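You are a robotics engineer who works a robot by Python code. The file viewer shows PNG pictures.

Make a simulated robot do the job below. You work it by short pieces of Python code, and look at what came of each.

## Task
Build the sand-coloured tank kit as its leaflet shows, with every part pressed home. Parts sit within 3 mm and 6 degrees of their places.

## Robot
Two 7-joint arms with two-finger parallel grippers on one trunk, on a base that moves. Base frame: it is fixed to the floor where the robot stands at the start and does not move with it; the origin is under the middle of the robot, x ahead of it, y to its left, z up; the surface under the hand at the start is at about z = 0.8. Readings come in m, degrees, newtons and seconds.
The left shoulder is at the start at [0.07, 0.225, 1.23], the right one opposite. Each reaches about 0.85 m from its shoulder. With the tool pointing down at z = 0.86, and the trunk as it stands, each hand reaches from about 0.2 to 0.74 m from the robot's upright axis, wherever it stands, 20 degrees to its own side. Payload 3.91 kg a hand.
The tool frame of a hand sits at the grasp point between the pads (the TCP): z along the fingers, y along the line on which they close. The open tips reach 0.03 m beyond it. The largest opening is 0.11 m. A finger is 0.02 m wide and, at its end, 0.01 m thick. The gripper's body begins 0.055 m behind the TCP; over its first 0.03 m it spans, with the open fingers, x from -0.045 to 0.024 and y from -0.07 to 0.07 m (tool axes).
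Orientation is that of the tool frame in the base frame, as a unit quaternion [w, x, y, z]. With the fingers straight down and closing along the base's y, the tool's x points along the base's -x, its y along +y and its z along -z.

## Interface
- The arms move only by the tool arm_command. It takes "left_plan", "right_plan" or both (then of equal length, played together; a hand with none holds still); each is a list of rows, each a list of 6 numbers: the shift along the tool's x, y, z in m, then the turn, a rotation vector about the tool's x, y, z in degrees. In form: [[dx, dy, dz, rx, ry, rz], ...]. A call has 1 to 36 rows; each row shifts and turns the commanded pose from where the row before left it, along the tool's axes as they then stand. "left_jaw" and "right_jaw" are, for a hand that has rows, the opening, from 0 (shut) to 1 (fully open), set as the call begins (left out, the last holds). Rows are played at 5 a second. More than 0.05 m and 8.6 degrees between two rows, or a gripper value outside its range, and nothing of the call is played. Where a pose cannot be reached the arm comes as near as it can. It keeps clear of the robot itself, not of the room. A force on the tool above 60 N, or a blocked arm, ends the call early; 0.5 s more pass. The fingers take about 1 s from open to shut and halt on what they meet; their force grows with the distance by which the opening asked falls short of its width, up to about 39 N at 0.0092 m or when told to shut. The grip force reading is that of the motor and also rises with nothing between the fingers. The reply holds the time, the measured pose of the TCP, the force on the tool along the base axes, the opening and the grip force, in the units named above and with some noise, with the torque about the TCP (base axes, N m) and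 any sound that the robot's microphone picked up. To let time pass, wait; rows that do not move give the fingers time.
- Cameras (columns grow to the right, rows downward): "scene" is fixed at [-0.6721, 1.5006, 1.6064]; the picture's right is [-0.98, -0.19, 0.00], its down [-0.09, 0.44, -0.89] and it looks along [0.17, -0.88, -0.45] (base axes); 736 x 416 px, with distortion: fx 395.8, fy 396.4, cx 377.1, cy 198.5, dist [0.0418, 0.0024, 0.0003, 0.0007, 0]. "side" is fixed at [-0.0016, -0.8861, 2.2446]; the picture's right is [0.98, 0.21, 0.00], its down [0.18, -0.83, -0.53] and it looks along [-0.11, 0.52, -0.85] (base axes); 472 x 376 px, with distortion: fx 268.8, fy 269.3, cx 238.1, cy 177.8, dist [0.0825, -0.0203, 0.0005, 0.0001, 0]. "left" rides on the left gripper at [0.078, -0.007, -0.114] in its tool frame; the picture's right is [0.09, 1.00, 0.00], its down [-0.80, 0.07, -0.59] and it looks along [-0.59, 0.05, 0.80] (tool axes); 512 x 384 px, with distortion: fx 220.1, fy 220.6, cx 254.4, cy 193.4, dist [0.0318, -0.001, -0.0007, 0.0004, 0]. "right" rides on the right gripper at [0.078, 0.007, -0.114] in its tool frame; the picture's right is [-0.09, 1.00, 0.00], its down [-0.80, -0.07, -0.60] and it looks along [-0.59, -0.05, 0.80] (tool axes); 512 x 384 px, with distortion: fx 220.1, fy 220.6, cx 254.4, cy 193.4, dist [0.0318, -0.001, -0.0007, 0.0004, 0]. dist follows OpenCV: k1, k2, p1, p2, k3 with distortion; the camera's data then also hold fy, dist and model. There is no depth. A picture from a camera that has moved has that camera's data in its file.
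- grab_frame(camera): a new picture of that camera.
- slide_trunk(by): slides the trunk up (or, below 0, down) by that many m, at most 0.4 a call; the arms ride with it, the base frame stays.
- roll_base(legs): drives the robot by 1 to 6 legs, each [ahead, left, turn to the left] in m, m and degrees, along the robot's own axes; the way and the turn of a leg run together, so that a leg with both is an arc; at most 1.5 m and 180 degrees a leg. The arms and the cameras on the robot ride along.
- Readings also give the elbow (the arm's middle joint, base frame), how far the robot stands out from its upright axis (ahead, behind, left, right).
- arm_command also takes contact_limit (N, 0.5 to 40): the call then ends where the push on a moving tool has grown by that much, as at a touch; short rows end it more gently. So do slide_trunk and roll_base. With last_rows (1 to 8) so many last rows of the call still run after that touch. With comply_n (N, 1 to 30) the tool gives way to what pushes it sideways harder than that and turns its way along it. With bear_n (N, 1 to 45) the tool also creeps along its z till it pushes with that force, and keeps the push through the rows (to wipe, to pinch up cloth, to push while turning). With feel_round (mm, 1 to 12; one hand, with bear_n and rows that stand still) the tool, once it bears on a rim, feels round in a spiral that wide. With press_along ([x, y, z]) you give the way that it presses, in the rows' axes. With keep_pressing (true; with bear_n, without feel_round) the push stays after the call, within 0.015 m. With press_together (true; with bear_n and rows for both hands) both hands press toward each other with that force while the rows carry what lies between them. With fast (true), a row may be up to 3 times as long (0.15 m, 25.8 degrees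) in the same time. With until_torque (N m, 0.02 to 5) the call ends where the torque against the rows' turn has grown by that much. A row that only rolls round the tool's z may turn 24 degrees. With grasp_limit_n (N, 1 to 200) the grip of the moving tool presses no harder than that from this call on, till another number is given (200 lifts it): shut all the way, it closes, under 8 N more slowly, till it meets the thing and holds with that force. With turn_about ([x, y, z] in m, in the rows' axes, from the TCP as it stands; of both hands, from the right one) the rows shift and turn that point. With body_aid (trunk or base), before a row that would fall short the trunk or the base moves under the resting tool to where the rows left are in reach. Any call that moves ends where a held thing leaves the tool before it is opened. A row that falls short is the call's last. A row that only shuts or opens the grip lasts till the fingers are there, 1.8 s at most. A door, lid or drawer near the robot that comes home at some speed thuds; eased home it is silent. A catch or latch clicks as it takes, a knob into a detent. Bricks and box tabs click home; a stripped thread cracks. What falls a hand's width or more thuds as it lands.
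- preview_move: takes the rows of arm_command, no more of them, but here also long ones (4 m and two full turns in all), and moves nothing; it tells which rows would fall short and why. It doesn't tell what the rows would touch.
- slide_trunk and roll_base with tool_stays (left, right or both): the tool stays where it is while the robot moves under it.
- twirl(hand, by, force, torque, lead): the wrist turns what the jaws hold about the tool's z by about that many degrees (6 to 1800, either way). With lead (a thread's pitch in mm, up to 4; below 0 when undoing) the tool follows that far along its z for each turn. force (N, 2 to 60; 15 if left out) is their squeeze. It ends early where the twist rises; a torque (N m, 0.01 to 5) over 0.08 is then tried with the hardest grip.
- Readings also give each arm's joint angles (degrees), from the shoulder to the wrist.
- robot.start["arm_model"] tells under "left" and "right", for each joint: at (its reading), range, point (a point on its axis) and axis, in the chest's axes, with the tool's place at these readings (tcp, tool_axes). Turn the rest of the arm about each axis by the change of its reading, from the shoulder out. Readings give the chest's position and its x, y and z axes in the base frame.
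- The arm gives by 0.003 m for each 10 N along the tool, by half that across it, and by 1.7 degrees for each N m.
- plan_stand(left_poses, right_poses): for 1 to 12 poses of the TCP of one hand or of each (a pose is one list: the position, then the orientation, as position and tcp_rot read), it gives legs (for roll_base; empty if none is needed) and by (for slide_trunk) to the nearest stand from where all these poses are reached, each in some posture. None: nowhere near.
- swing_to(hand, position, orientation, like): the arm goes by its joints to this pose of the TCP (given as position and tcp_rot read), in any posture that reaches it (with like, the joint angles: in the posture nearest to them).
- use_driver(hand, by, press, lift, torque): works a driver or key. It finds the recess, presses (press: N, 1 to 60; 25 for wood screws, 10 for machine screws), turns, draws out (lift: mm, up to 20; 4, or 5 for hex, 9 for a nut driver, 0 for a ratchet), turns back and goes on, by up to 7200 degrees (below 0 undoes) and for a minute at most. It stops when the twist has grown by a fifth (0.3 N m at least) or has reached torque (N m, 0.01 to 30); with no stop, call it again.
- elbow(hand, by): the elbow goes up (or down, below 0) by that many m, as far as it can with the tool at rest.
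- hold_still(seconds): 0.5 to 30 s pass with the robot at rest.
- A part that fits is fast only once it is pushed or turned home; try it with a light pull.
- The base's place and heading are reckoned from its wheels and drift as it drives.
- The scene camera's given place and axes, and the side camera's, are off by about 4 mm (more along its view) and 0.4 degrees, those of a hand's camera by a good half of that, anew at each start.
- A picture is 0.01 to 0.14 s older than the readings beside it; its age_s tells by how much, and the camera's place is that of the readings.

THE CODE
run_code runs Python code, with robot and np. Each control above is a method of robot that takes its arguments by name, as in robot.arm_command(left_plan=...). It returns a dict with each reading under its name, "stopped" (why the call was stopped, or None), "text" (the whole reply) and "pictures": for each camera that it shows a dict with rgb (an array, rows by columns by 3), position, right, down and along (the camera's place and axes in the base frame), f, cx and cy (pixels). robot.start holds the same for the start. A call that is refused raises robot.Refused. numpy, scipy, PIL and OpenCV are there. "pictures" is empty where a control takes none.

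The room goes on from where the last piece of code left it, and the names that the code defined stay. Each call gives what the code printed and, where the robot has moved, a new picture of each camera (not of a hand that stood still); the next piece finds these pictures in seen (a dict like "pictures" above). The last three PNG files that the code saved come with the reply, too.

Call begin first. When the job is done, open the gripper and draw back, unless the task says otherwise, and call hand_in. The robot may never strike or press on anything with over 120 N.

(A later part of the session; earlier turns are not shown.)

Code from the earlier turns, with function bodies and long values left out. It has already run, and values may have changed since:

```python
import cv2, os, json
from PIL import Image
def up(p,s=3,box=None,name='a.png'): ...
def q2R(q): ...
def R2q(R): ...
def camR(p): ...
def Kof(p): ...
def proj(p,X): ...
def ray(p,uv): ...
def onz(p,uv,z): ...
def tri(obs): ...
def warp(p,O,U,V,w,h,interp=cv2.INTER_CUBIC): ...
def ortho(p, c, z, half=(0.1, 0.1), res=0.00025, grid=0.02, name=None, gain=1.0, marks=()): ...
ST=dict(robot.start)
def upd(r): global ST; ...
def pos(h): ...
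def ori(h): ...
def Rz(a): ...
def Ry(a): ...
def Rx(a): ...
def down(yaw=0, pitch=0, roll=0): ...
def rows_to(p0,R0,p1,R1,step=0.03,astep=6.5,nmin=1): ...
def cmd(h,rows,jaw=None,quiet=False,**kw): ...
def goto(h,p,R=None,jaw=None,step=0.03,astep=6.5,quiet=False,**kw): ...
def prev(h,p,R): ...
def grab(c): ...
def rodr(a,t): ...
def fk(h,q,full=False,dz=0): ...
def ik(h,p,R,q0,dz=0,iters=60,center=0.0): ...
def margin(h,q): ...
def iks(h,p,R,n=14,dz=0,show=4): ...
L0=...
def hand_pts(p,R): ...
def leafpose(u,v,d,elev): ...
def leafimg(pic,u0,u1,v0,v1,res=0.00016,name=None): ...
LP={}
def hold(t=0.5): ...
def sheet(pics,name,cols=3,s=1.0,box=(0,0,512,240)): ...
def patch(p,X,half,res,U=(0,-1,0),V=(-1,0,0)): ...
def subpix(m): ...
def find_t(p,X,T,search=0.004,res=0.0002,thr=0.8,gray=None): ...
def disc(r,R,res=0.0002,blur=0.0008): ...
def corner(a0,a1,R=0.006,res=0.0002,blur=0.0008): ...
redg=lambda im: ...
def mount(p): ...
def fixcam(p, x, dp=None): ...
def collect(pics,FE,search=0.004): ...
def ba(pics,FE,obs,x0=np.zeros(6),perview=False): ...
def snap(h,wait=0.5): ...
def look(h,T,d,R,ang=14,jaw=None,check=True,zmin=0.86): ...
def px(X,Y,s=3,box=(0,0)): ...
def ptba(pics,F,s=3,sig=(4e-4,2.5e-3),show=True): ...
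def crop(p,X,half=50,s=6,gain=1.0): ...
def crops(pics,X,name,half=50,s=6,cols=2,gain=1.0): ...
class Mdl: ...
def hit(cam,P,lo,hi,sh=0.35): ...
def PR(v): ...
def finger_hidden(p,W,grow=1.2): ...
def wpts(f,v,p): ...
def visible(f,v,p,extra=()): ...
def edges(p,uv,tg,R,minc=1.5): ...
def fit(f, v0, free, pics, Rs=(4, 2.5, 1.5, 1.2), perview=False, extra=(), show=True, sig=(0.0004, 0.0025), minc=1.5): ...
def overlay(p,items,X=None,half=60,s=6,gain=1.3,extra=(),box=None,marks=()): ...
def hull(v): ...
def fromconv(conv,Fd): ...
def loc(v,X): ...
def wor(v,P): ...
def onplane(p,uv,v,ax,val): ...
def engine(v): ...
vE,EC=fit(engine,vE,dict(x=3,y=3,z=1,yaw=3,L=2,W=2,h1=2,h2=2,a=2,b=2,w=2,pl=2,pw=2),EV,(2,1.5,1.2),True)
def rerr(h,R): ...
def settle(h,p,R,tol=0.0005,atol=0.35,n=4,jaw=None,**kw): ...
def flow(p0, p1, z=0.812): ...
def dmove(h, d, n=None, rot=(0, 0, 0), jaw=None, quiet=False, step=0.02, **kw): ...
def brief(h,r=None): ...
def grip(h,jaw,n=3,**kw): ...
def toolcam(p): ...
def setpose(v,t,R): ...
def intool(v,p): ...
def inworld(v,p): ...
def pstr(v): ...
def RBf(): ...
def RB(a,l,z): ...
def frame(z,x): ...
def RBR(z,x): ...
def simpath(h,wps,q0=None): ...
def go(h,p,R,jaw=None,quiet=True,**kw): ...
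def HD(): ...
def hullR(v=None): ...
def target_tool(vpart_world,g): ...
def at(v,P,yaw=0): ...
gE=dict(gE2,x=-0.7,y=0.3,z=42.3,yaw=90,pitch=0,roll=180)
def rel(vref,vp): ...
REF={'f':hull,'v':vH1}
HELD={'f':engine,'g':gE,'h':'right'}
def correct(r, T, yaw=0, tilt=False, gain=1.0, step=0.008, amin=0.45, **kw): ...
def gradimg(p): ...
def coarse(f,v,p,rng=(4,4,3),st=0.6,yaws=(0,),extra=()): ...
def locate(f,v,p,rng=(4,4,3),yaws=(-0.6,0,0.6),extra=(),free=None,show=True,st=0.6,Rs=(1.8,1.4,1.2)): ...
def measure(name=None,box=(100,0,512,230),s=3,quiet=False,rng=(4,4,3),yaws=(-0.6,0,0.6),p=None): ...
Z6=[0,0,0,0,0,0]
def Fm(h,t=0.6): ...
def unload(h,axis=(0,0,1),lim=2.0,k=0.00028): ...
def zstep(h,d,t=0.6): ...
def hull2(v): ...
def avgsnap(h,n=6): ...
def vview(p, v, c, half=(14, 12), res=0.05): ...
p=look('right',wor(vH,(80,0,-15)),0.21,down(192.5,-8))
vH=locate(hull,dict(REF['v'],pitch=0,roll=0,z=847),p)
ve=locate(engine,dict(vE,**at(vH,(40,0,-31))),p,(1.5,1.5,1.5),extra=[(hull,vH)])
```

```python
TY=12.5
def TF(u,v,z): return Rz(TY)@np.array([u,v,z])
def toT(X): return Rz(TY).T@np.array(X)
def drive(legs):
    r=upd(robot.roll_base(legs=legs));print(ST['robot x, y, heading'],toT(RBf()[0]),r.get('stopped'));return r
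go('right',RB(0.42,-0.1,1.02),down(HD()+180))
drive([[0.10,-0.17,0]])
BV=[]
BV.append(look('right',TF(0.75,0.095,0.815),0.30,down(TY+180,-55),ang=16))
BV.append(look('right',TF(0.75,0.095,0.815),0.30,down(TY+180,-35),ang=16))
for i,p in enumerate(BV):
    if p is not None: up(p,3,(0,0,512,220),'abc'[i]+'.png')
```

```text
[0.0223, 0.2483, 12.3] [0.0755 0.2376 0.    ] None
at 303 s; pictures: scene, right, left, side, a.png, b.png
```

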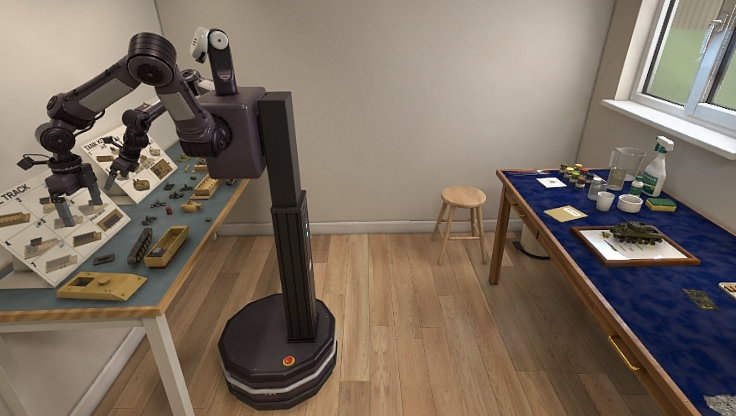

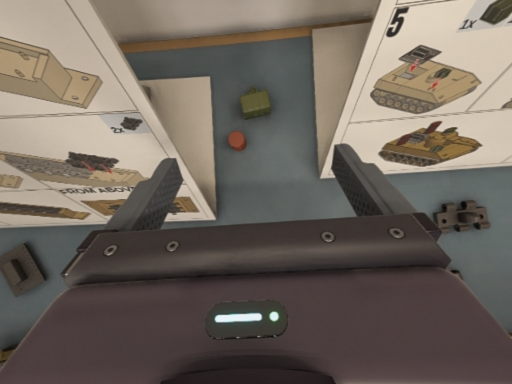

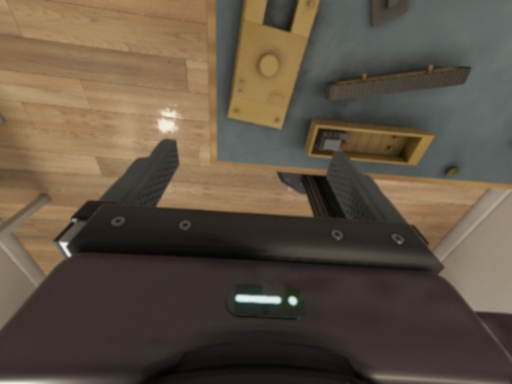

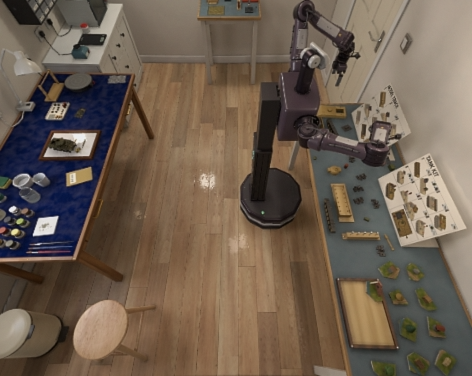

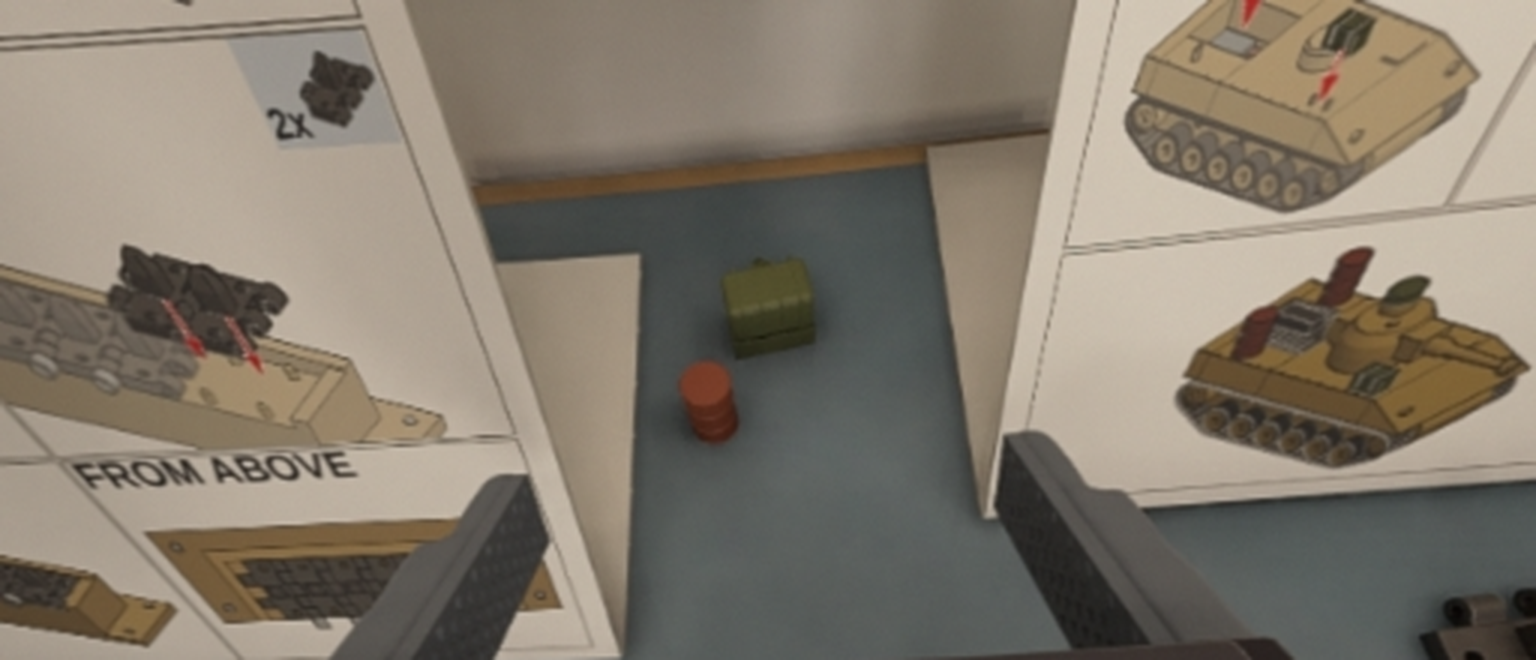

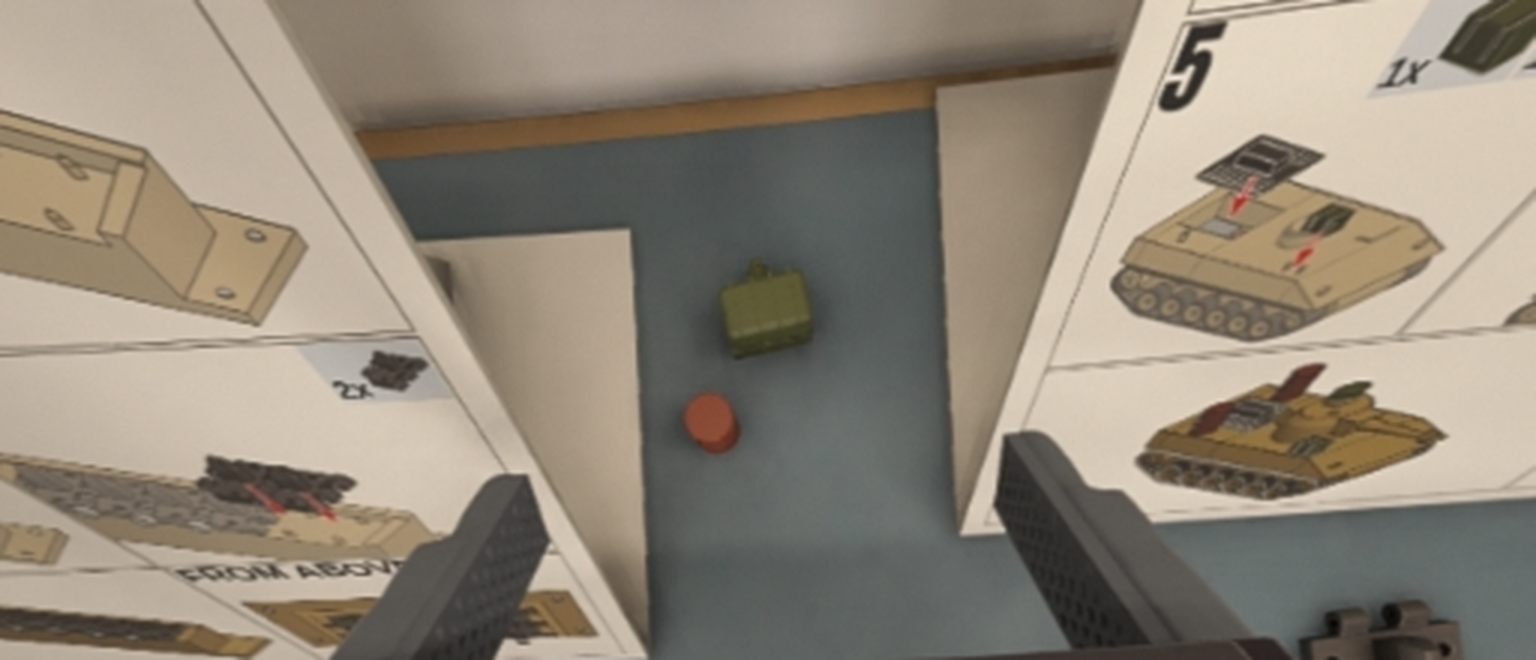

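```python
F={'lkBR':{0:(622,657),1:(647,657)},'lkback':{0:(641,254),1:(630,229)},'tkBL':{0:(984,519),1:(961,535)},'tkback':{0:(927,147),1:(936,88)},
'drum':{0:(707,382),1:(710,416)},'b1':{0:(724,273),1:(721,288)},'b2':{0:(805,258),1:(803,267)},'b3':{0:(813,293),1:(810,312)},'b4':{0:(727,309),1:(726,333)},'b5':{0:(736,359),1:(735,359)},'b6':{0:(816,343),1:(813,340)}}
XB,BC=ptba(BV,F,show=False)
for k,v in XB.items(): print(k,toT(v))
def lineplane(p,uv,v):
    d=toT(ray(p,uv));o=toT(p['position']);return o+d*(v-o[1])/d[1]
vl=toT(XB['lkBR'])[1];vt=toT(XB['tkBL'])[1]
for i,uv in[(0,(402,0)),(0,(497,262)),(1,(268,0)),(1,(418,242))]: print('link edge',lineplane(BC[i],px(*uv),vl))
for i,uv in[(0,(1076,0)),(1,(1140,0))]: print('tank edge',lineplane(BC[i],px(*uv),vt))
print('table back',toT(onz(BC[1],px(700,105),0.8)),toT(onz(BC[0],px(700,167),0.8)))
cB=(XB['b1']+XB['b3'])/2
crops(BV+[LP['d'],L0],cB-[0,0,0.01],'a.png',30,10,2,1.4)
leafimg(LP['a'],0.10,0.225,0.175,0.275,0.0001,'b.png')
```

```text
lkBR [0.617  0.1643 0.8064]
lkback [0.8061 0.1582 0.8043]
tkBL [0.6612 0.0235 0.8066]
tkback [0.8505 0.0222 0.8052]
drum [0.7157 0.1257 0.8312]
b1 [0.7659 0.1176 0.831 ]
b2 [0.7724 0.0843 0.8279]
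b3 [0.7541 0.0826 0.8288]
b4 [0.7479 0.1168 0.8316]
b5 [0.7467 0.1164 0.8021]
b6 [0.7525 0.0811 0.8003]
link edge [0.7129 0.1643 0.9615]
link edge [0.6918 0.1643 0.9197]
link edge [0.7379 0.1643 1.0036]
link edge [0.7208 0.1643 0.9701]
tank edge [0.7357 0.0235 0.9334]
tank edge [0.7536 0.0235 0.9654]
table back [0.8582 0.1237 0.8   ] [0.8595 0.1301 0.8   ]
at 303 s; pictures: a.png, b.png
```

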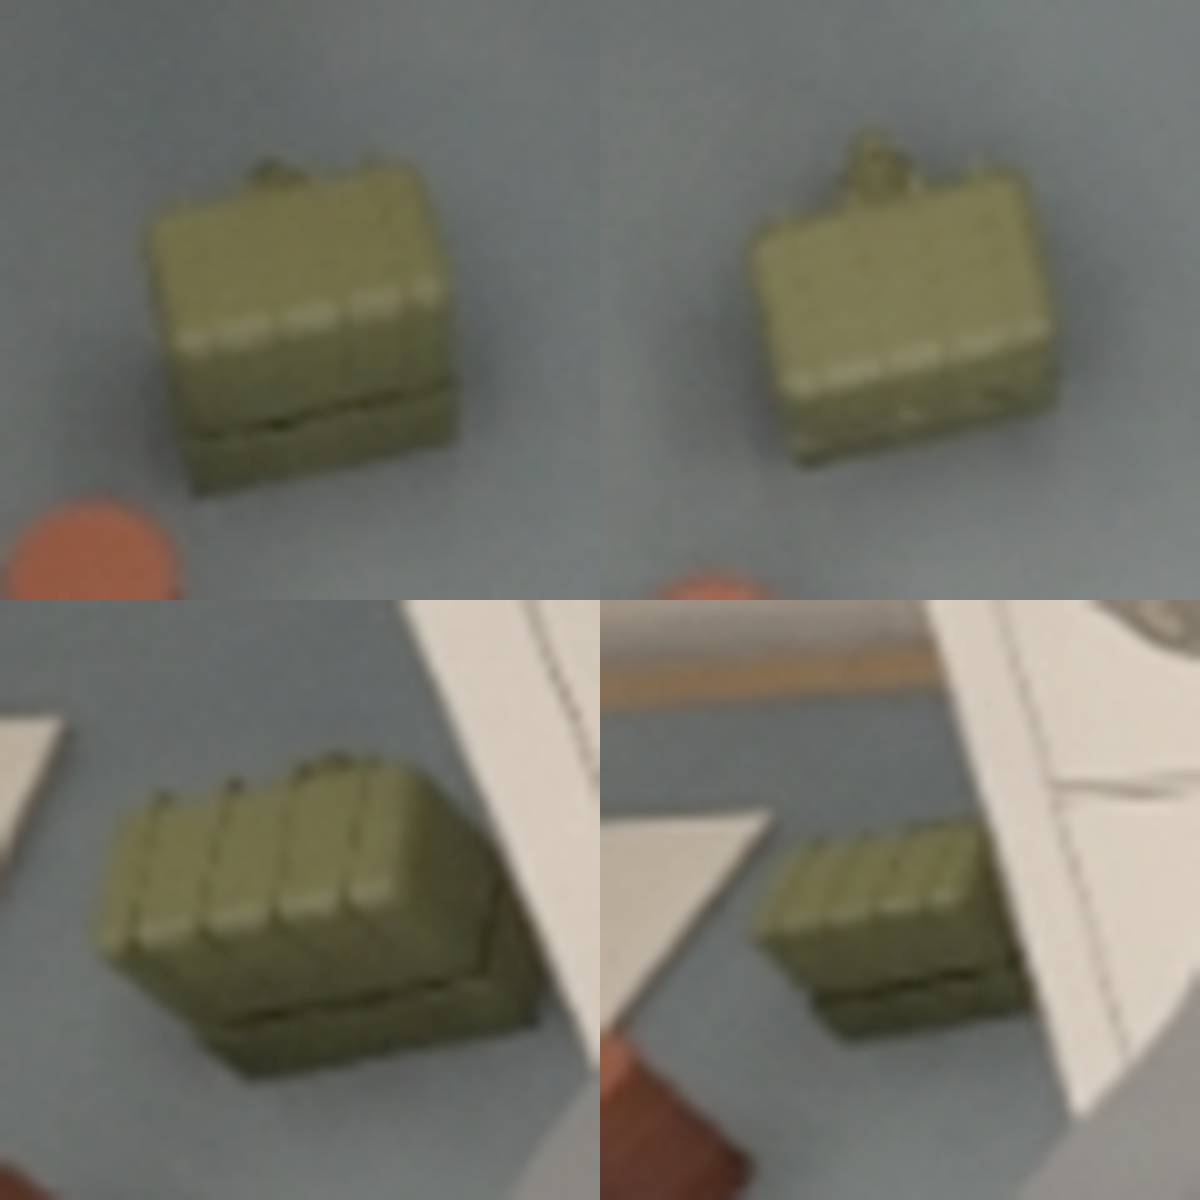

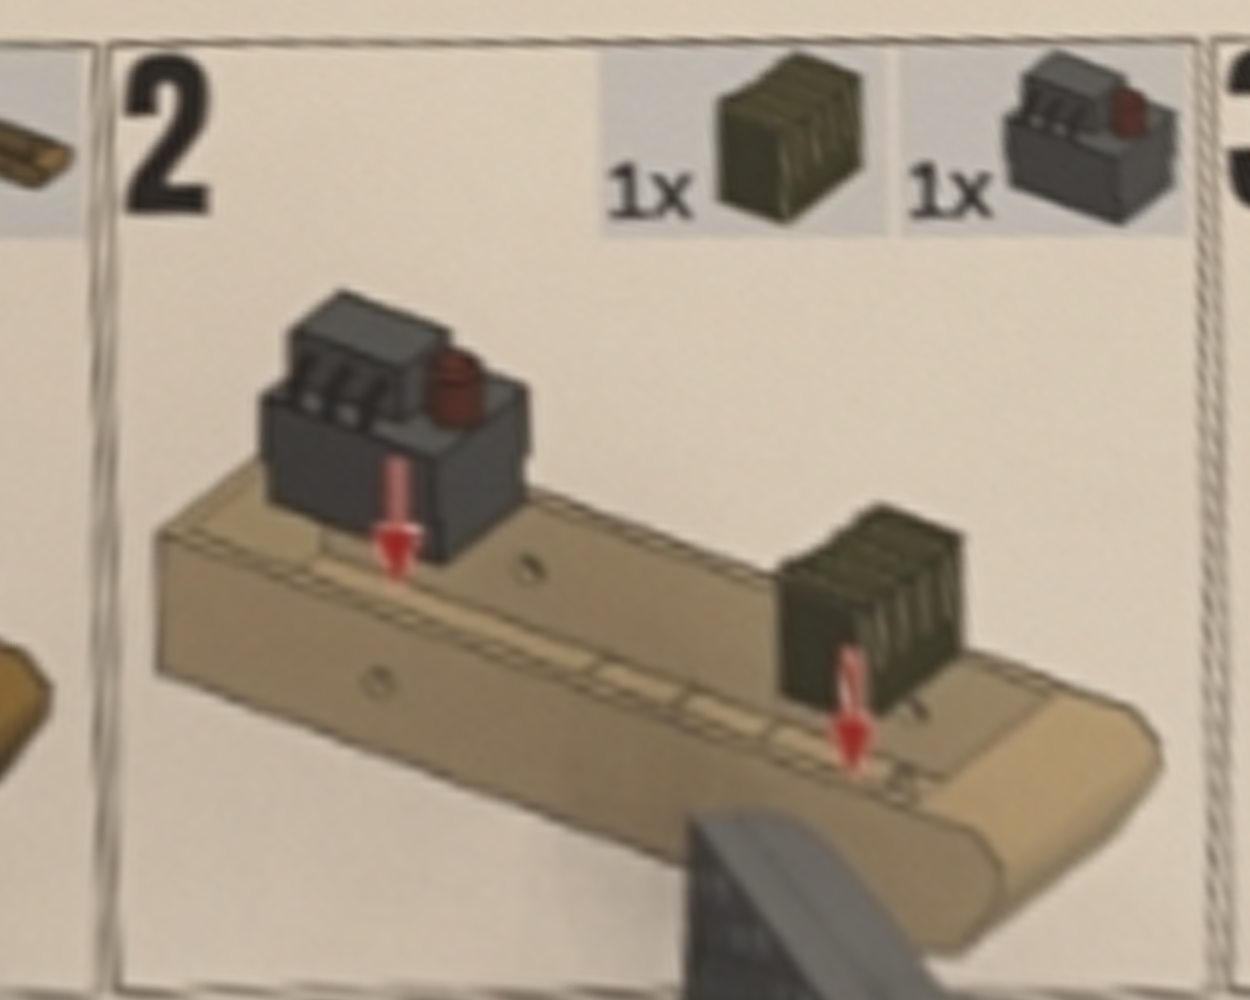

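```python
go('right',RB(0.42,-0.14,1.0),down(HD()+180))
go('left',RB(0.40,0.28,1.10),RBR((0,-1,0),(1,0,0)))
go('left',RB(0.41,0.08,1.10),RBR((0,-1,0),(1,0,0)))
def handview(name):
    pl=snap('left');tp=pos('right');TR=ori('right')
    d=TR.T@(tp-pl['position']);k=0 if abs(d[1])>abs(d[0]) else 1
    U=TR[:,k];V=TR[:,2];res=0.0004
    im=np.ascontiguousarray(warp(pl,tp-U*0.14-V*0.27,U*res,V*res,700,800));im=np.ascontiguousarray((255*(im/255.)**0.6).astype(np.uint8))
    for a in range(-120,140,20):
        for z in range(-260,50,20): cv2.drawMarker(im,(int((a+140)/0.4),int((z+270)/0.4)),(0,255,255),cv2.MARKER_CROSS,5,1)
        cv2.putText(im,str(a),(int((a+140)/0.4)-14,12),0,0.4,(255,255,0),1)
    for z in range(-260,50,20): cv2.putText(im,str(z),(2,int((z+270)/0.4)+4),0,0.4,(255,255,0),1)
    print('camera in right tool',TR.T@(pl['position']-tp));return im
i1=handview('a')
go('right',RB(0.42,-0.14,1.0),down(HD()+90))
i2=handview('b')
sheet([i1,i2],'a.png',2)
```

```text
camera in right tool [ 0.0637 -0.3356 -0.0944]
camera in right tool [-0.3395 -0.0686 -0.0895]
at 314 s; pictures: scene, right, left, side, a.png
```

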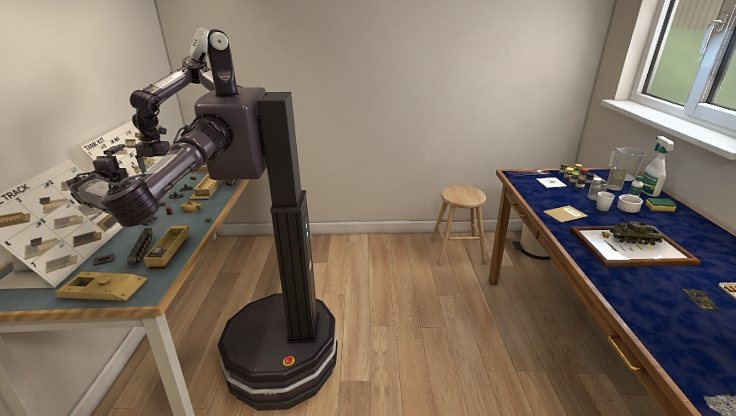

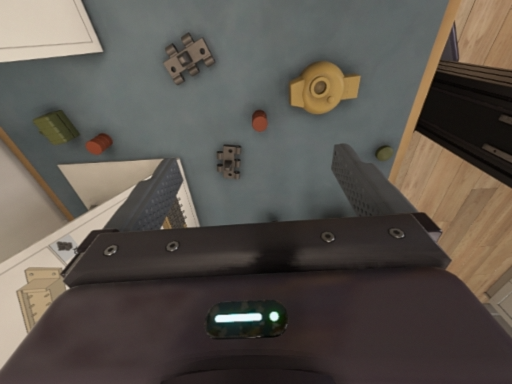

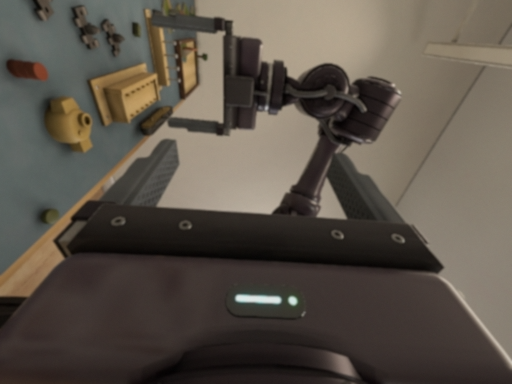

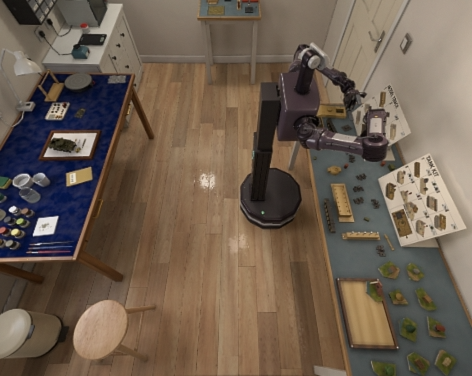

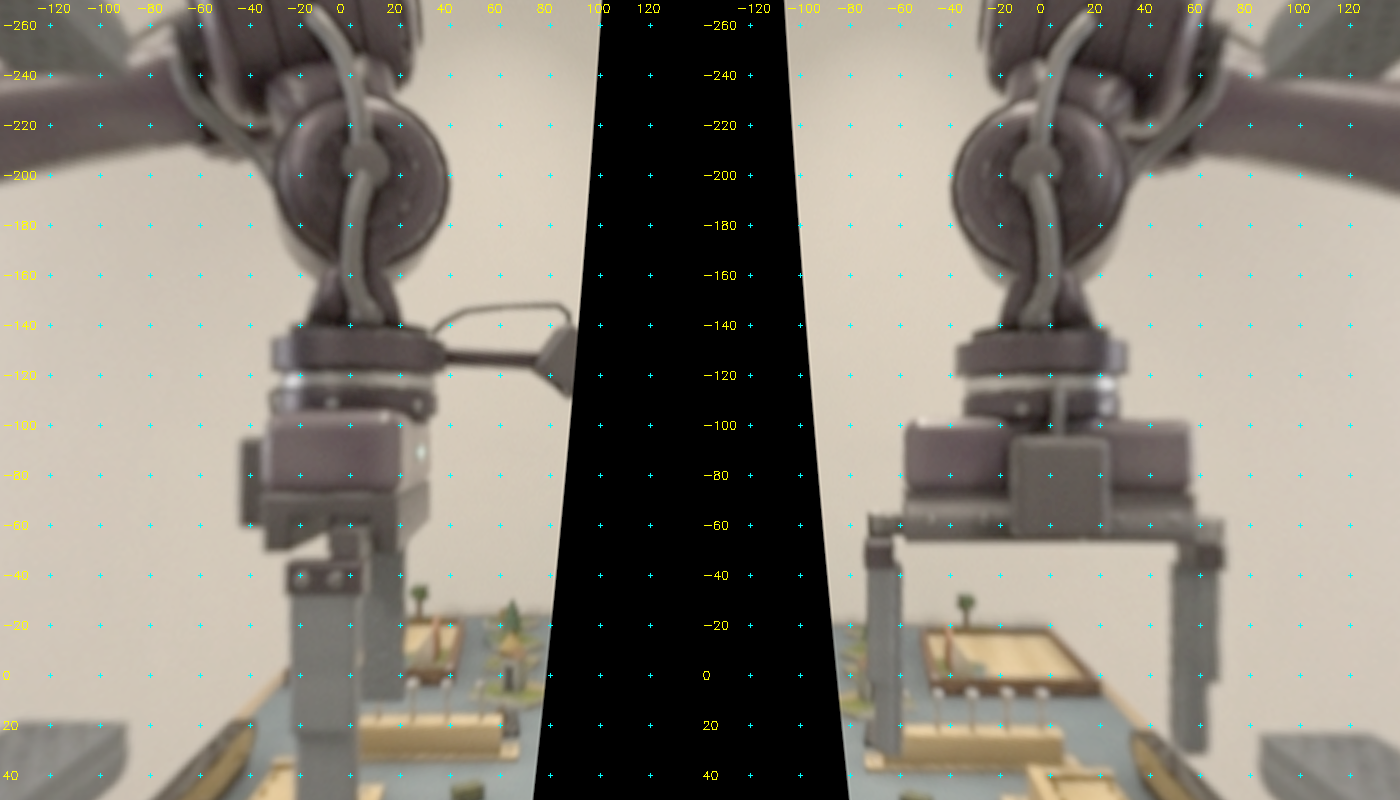

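```python
go('left',RB(0.40,0.28,1.10),RBR((0,-1,0),(1,0,0)))
go('left',RB(0.30,0.40,1.12),down(HD()+180))
def boxcloud(x0,x1,y0,y1,z0,z1,st=8):
    g=np.stack(np.meshgrid(*[np.linspace(a,b,max(2,int(np.ceil((b-a)/st))+1)) for a,b in((x0,x1),(y0,y1),(z0,z1))],indexing='ij'),-1).reshape(-1,3)
    k=(np.isclose(g,[x0,y0,z0])|np.isclose(g,[x1,y1,z1])).any(1);return g[k]
def cylcloud(r,z0,z1):
    a=np.linspace(0,2*np.pi,20,endpoint=False)
    return np.array([(r*np.cos(t),r*np.sin(t),z) for t in a for z in np.arange(z0,z1+1,10)])
def handcloud(w):
    w=w*500;F_=[];B=[boxcloud(-25,25,-57,57,-103,-55),boxcloud(-45,-24,-21,21,-95,-57),cylcloud(37,-140,-100),boxcloud(72,108,-11,25,-145,-105),boxcloud(35,75,0,14,-150,-122),cylcloud(55,-250,-155)]
    for s in(-1,1):
        F_+=[boxcloud(-10,10,w,w+10,2,30,5)*[1,s,1],boxcloud(-11,11,w,w+16,-55,2,6)*[1,s,1]]
    return np.vstack(F_)*1e-3,np.vstack(B)*1e-3
def board_d(P,u0,z0,slope,vedge,sgn):
    e=np.array([slope,1.]);e/=np.linalg.norm(e);n=np.array([e[1],-e[0]])
    q=P[:,[0,2]]-[u0,z0];s=q@e;t=q@n
    dv=np.maximum((vedge-P[:,1])*sgn,0);ds=np.maximum(np.maximum(s-0.305,-s),0);dt=np.maximum(np.abs(t-0.002)-0.003,0)
    return np.sqrt(dv**2+ds**2+dt**2)
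BRD=[(0.617,0.8064,0.617,0.1643,1),(0.6612,0.8066,0.58,0.0235,-1)]
def clear(tp,TR,w,others=(),back=(0,0.02,0.04,0.06,0.09)):
    Fi,B=handcloud(w);out=9
    for b in back:
        P=(np.vstack([Fi,B])@TR.T+tp-TR[:,2]*b)@Rz(TY)
        d=min(min(board_d(P,*bd).min() for bd in BRD),(0.865-P[:,0]).min(),(P[len(Fi):,2]-0.82).min())
        for c,r,zt in others:
            d=min(d,np.hypot(np.maximum(np.hypot(P[:,0]-c[0],P[:,1]-c[1])-r,0),np.maximum(P[:,2]-zt,0)).min()+0.006)
        out=min(out,d)
    return out
res=[]
for yw in range(0,95,10):
    for pt in range(20,61,10):
        TR=down(TY+180+yw,-pt);tp=TF(0.7157,0.1257,0.820)-TR[:,2]*0.018
        res.append((clear(tp,TR,0.036,[((0.760,0.092),0.014,0.831),((0.758,0.108),0.014,0.831)]),yw,pt))
print('drum',sorted(res,reverse=True)[:6])
res=[]
for yw in (5,9.5,15):
    for pt in range(0,61,10):
        TR=down(TY+180+yw,-pt);tp=TF(0.760,0.100,0.820)-TR[:,2]*0.018
        res.append((round(clear(tp,TR,0.050),4),round(clear(tp,TR,0.050,[((0.7157,0.1257),0.01,0.831)]),4),yw,pt))
print('box',res)
```

```text
drum [(np.float64(0.006992363143019847), 50, 30), (np.float64(0.006826093846503326), 30, 50), (np.float64(0.006), 40, 40), (np.float64(0.005617013048663496), 30, 40), (np.float64(0.005299932069569419), 20, 50), (np.float64(0.005265191239067452), 40, 30)]
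box [(np.float64(-0.0048), np.float64(-0.0048), 5, 0), (np.float64(0.0082), np.float64(0.0082), 5, 10), (np.float64(0.0101), np.float64(0.0101), 5, 20), (np.float64(0.0114), np.float64(0.0114), 5, 30), (np.float64(0.0126), np.float64(0.0126), 5, 40), (np.float64(0.0129), np.float64(0.0078), 5, 50), (np.float64(-0.0015), np.float64(-0.0015), 5, 60), (np.float64(-0.0056), np.float64(-0.0056), 9.5, 0), (np.float64(0.0092), np.float64(0.0092), 9.5, 10), (np.float64(0.0111), np.float64(0.0111), 9.5, 20), (np.float64(0.0094), np.float64(0.0094), 9.5, 30), (np.float64(0.0084), np.float64(0.0084), 9.5, 40), (np.float64(0.0071), np.float64(0.0071), 9.5, 50), (np.float64(-0.0015), np.float64(-0.0015), 9.5, 60), (np.float64(-0.0058), np.float64(-0.0058), 15, 0), (np.float64(0.0098), np.float64(0.0098), 15, 10), (np.float64(0.0064), np.float64(0.0064), 15, 20), (np.float64(0.0038), np.float64(0.0038), 15, 30), (np.float64(0.0015), np.float64(0.0015), 15, 40), (np.float64(0.0), np.float64(0.0), 15, 50), (np.float64(-0.0015), np.float64(-0.0015), 15, 60)]
at 319 s; pictures: scene, left, side
```

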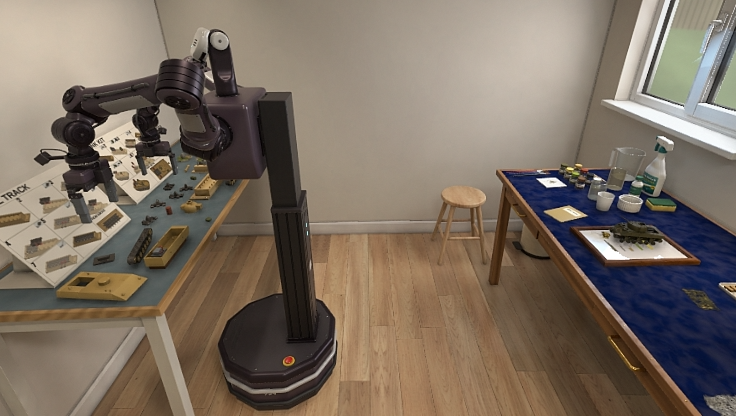

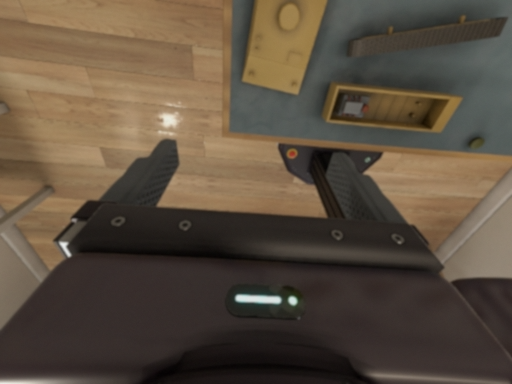

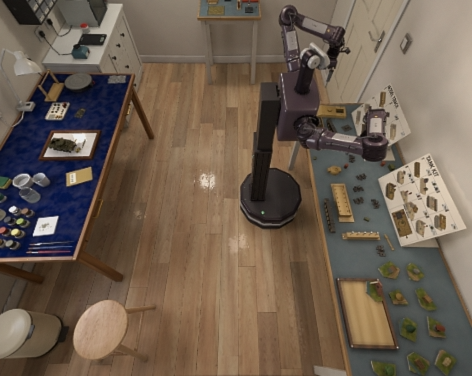

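```python
def gbox(v):
    m=Mdl();L=v['L']/2;W=v['W']/2
    m.box(-L,L,-W,W,v['h0'],v['h1'],8,4,False)
    m.box(-v['pl']/2,v['pl']/2,-v['pw']/2,v['pw']/2,0,v['h0'],8,3,True);m.P.pop(-9);m.T.pop(-9)
    return m
def gbox(v):
    m=Mdl();L=v['L']/2;W=v['W']/2
    m.box(-L,L,-W,W,v['h0'],v['h1'],8,4,False)
    a=v['pl']/2;b=v['pw']/2;m.rect(-a,a,-b,b,0,8);m.block(-a,a,-b,b,0,v['h0'])
    for x in(-a,a):
        for y in(-b,b): m.seg((x,y,0),(x,y,v['h0']),3,0.2)
    m.block(-L-12,-L,-4,4,12,24)
    return m
def drum(v):
    m=Mdl();r=v['r'];m.circ((0,0,v['h']),r,2,24);m.circ((0,0,0),r,2,24);m.cyl((0,0,0),(0,0,v['h']),r,8)
    for a in(0.92,0.7,0.38):
        b=np.sqrt(1-a*a);m.block(-a*r,a*r,-b*r,b*r,0,v['h'])
    return m
go('right',RB(0.45,-0.14,1.0),down(HD()+180))
TRb=down(TY+180+8,-25);tpb=TF(0.760,0.100,0.820)-TRb[:,2]*0.018
go('right',tpb-TRb[:,2]*0.17+[0,0,-0.04],TRb,jaw=0.052/0.11)
go('right',tpb-TRb[:,2]*0.09,TRb,contact_limit=5)
pb=snap('right');BV.append(pb)
c=TF(0.760,0.100,0.801)*1e3
vB=dict(x=c[0],y=c[1],z=801,yaw=TY+189.5,L=21,W=36,h0=11,h1=29,pl=20,pw=35)
vB=coarse(gbox,vB,pb,(5,5,1),0.6,(-3,0,3))
vB,cs=fit(gbox,vB,dict(x=3,y=3,z=0.7,yaw=3,L=2,W=2,h1=2,pl=2,pw=2),BV,(2.5,1.5,1.2),True)
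c=TF(0.7157,0.1257,0.801)*1e3
vD2=dict(x=c[0],y=c[1],z=801,yaw=0,r=9.7,h=31)
vD2,_=fit(drum,coarse(drum,vD2,cs[-1],(4,4,0.1)),dict(x=3,y=3,z=0.7,r=1,h=2),cs,(2.5,1.5,1.2))
sheet([overlay(p,[(gbox,vB),(drum,vD2)],wor(vB,(20,-10,15)),45,6) for p in cs],'a.png',3)
print(toT(wor(vB,(0,0,0))),vB['yaw']-TY-180,toT(wor(vD2,(0,0,0))),ST['right_joint angles'])
up(pb,3,(0,0,512,240),'b.png')
```

```text
n 168 med px 0.16 x=720.01(0.40) y=261.85(0.33) z=800.22(0.62) yaw=200.27(0.31) L=19.91(0.17) W=34.65(0.19) h1=27.58(0.55) pl=19.74(0.63) pw=36.25(0.26)
n 150 med px 0.21 x=671.59(0.07) y=277.93(0.06) z=802.00(0.35) r=9.68(0.04) h=28.40(0.37)
[0.7596 0.0998 0.8002] 7.77223435100484 [0.7158 0.126  0.802 ] [103.2, 25.5, -125.2, 81.3, -45.8, -3.1, -39.9]
at 327 s; pictures: scene, right, side, a.png, b.png
```

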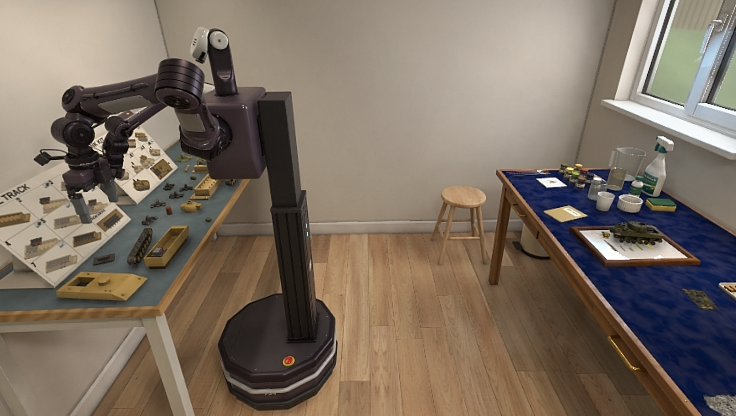

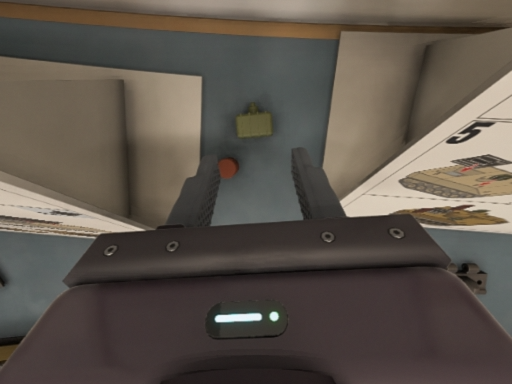

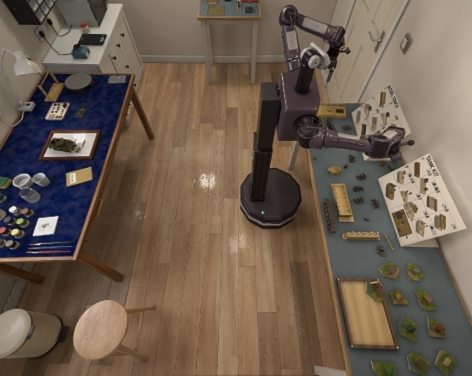

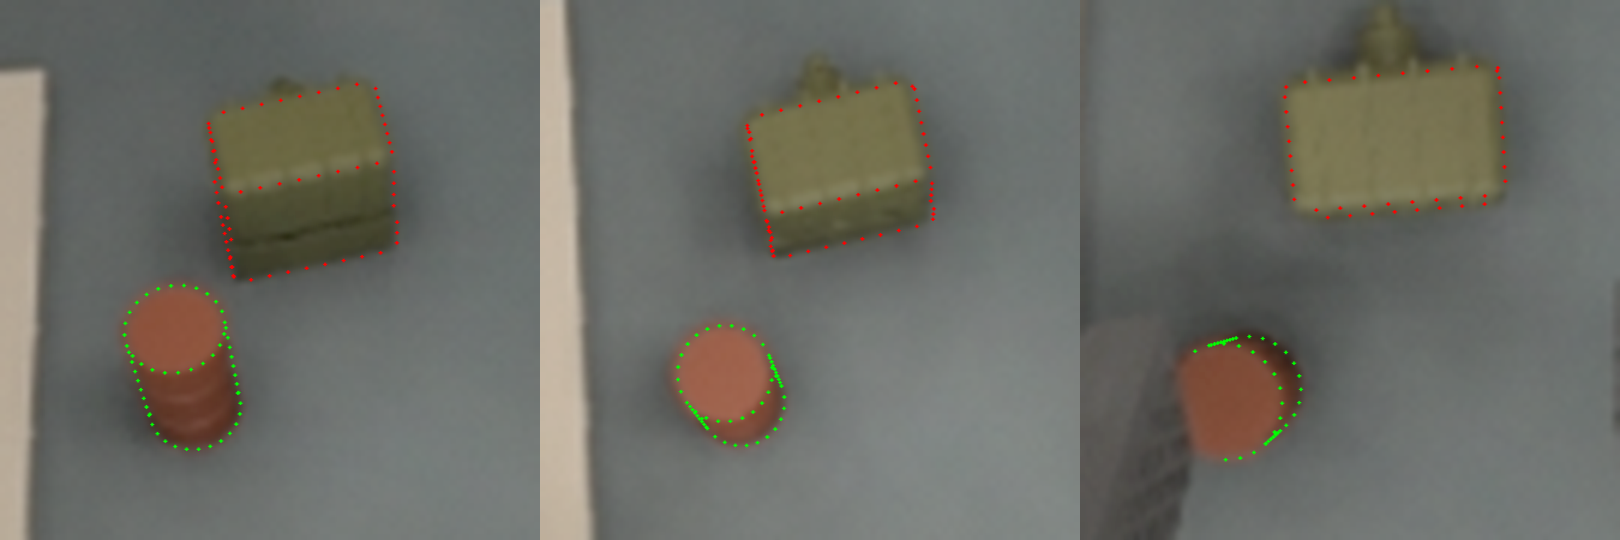

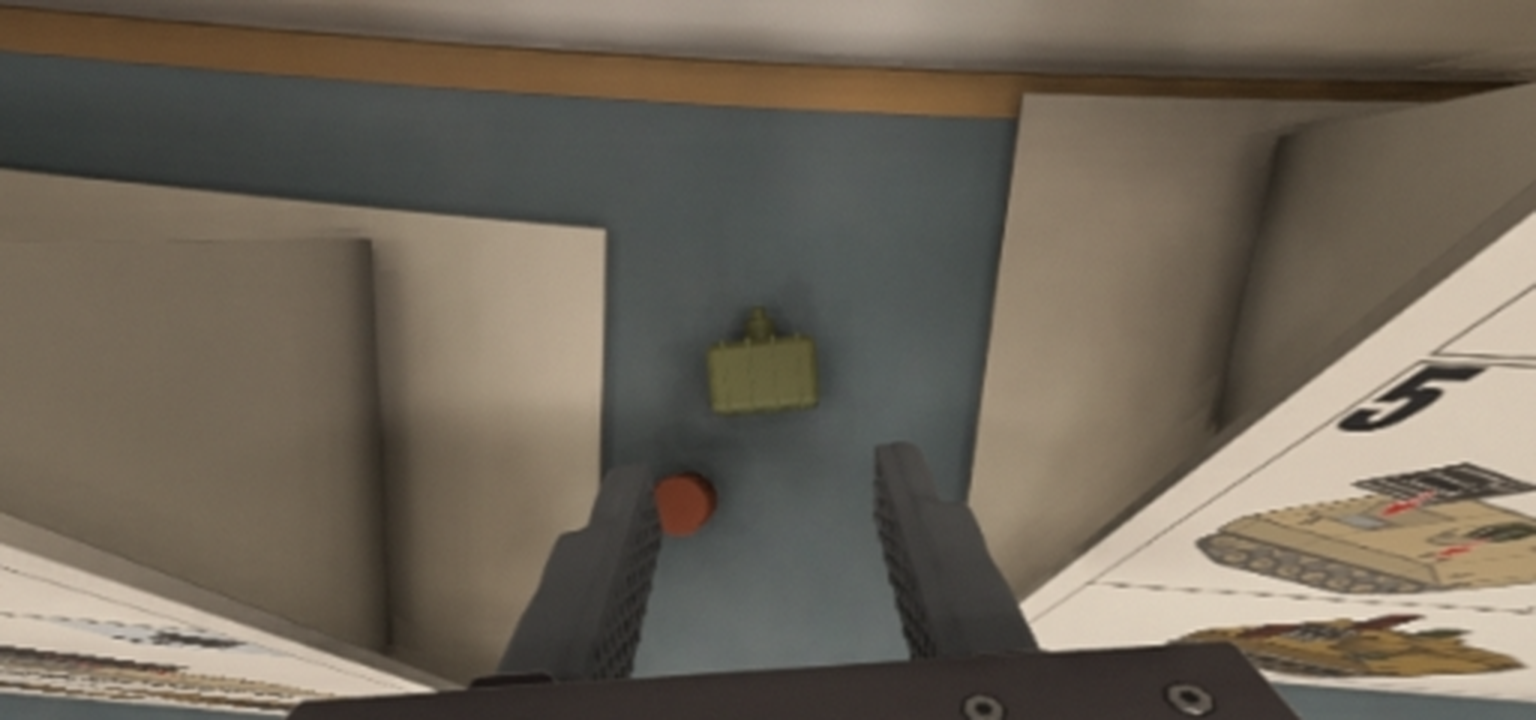

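```python
tpb=wor(vB,(0,0,0));tpb[2]=0.820;tpb=tpb-TRb[:,2]*0.018
go('right',tpb-TRb[:,2]*0.03,TRb,contact_limit=4,step=0.005)
p=snap('right');v=locate(gbox,vB,p,(4,4,1),(-1,0,1),free=dict(x=3,y=3,z=1,yaw=2));print(pstr(intool(v,p)))
tpb=wor(v,(0,0,0));tpb[2]=0.820;tpb=tpb-TRb[:,2]*0.018
go('right',tpb,TRb,contact_limit=4,step=0.004)
grip('right',0.0,6,grasp_limit_n=15)
p=snap('right');v=locate(gbox,v,p,(4,4,1),(-1,0,1),free=dict(x=3,y=3,z=1,yaw=2));gB=intool(v,p);print(pstr(gB))
cmd('right',[[0,0,-0.004,0,0,0]]*23,contact_limit=5)
up(snap('right'),3,(0,0,512,240),'b.png')
```

```text
n 32 med px 0.24 x=719.96(0.09) y=261.69(0.11) z=797.20(0.66) yaw=200.56(0.43)
x=-7.56 y=-0.66 z=67.72 yaw=-179.86 pitch=24.93 roll=-179.93
right p=[0.7132 0.2623 0.839 ] z=[ 0.396  0.147 -0.906] yaw=200.4 F=[0.5, -0.6, 2.7] M=[-0.01, 0.0, 0.0] w=0.0359 gf=15.2
n 37 med px 0.27 x=723.71(0.10) y=265.24(0.17) z=796.68(0.96) yaw=200.59(0.30)
x=-8.01 y=0.77 z=42.96 yaw=179.62 pitch=24.97 roll=179.70
right p=[0.6744 0.2454 0.9209] z=[ 0.395  0.144 -0.907] yaw=200.3 F=[-0.4, 1.5, 0.1] M=[-0.01, -0.02, 0.02] w=0.0359 gf=15.0
at 341 s; pictures: scene, right, side, b.png
```

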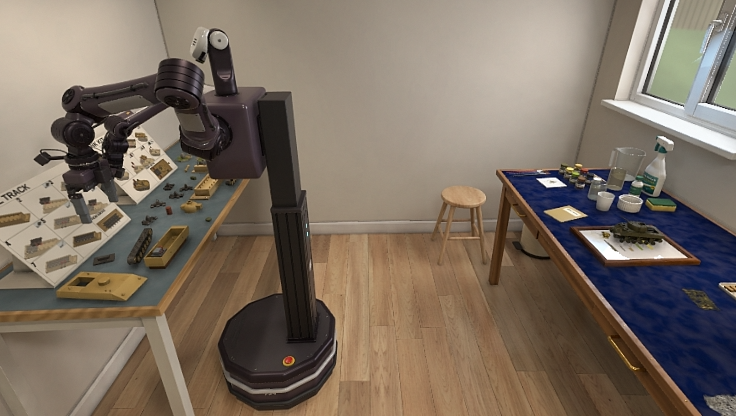

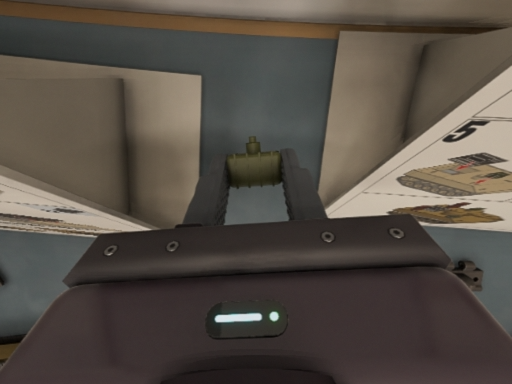

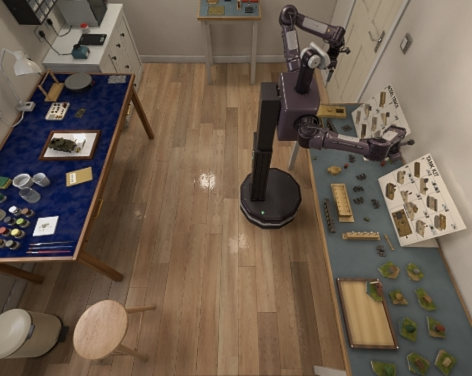

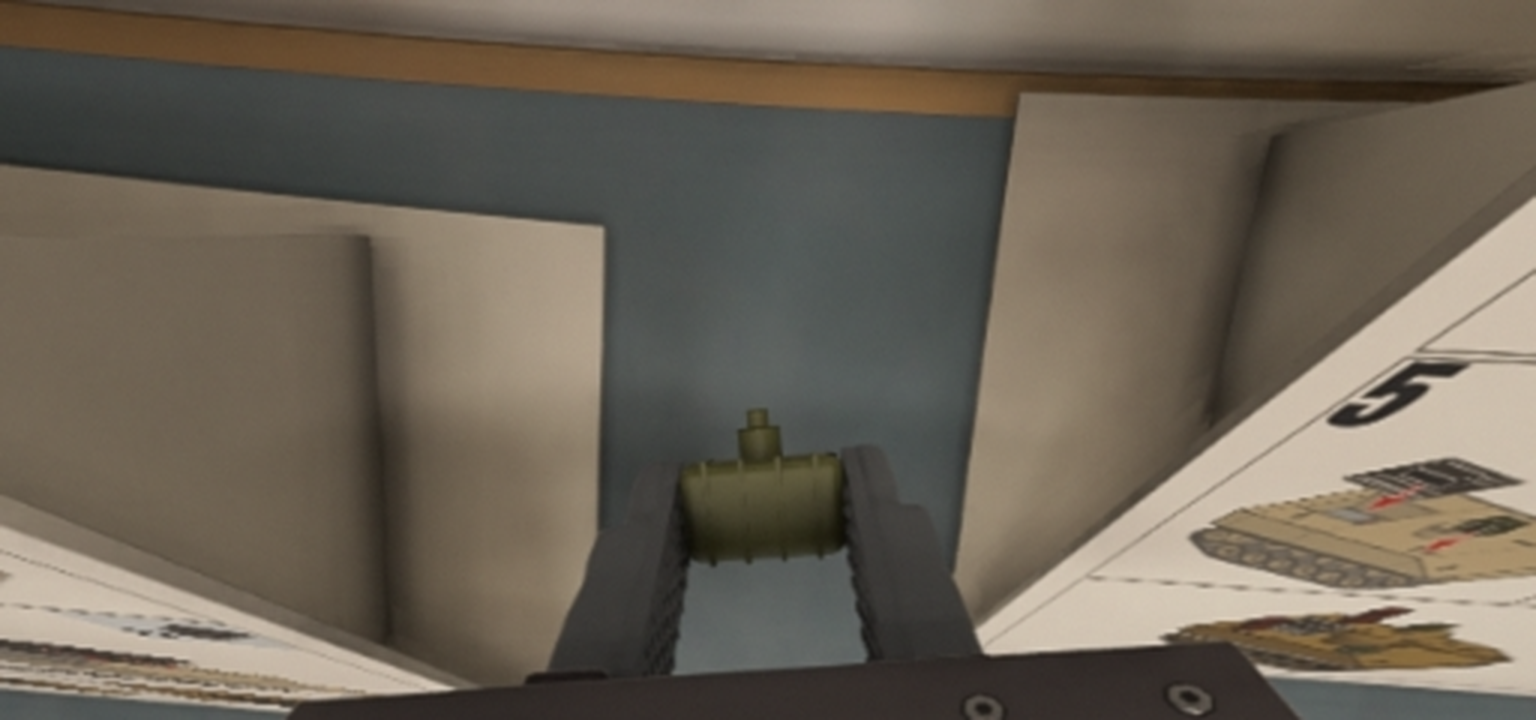

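```python
go('right',pos('right')+TF(-0.10,-0.003,0.03),TRb,contact_limit=5,step=0.006)
go('right',RB(0.42,-0.14,1.0),down(HD()+180))
gB=setpose(vB,np.array([-0.008,0.0003,0.0355]),PR(gB)[1])
def showleft(g,f,dist=0.095,name='a.png',side=False,half=55,s=8):
    go('right',RB(0.44,-0.05,1.08),RBR((0,1,0),(1,0,0)))
    go('left',RB(0.40,0.25,1.08),RBR((0,-1,0),(1,0,0)))
    go('left',RB(0.40,-0.05+dist,1.08),RBR((0,-1,0),(1,0,0)))
    pl=snap('left');pr=snap('right',0);vw=inworld(g,pr)
    return pl,pr,vw
def parkleft():
    go('left',RB(0.40,0.25,1.10),RBR((0,-1,0),(1,0,0)))
    go('left',RB(0.30,0.40,1.12),down(HD()+180))
pl,pr,vw=showleft(gB,gbox)
i1=crop(pl,wor(vw,(0,0,0)),50,8,1.7)[0]
go('right',RB(0.44,-0.09,1.08),RBR((0,1,0),(1,0,0)))
go('right',RB(0.44,-0.06,1.10),down(HD()+180))
pl2=snap('left');pr2=snap('right',0);vw2=inworld(gB,pr2)
i2=crop(pl2,wor(vw2,(0,0,10)),50,8,1.7)[0]
sheet([i1,i2],'a.png',2)
print('box y (tank left) in left picture:',proj(pl,wor(vw,(0,10,0)))-proj(pl,wor(vw,(0,0,0))),'x:',proj(pl,wor(vw,(10,0,0)))-proj(pl,wor(vw,(0,0,0))))
```

```text
box y (tank left) in left picture: [-13.238   -1.2534] x: [-1.4044 10.3445]
at 362 s; pictures: scene, right, left, side, a.png
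```

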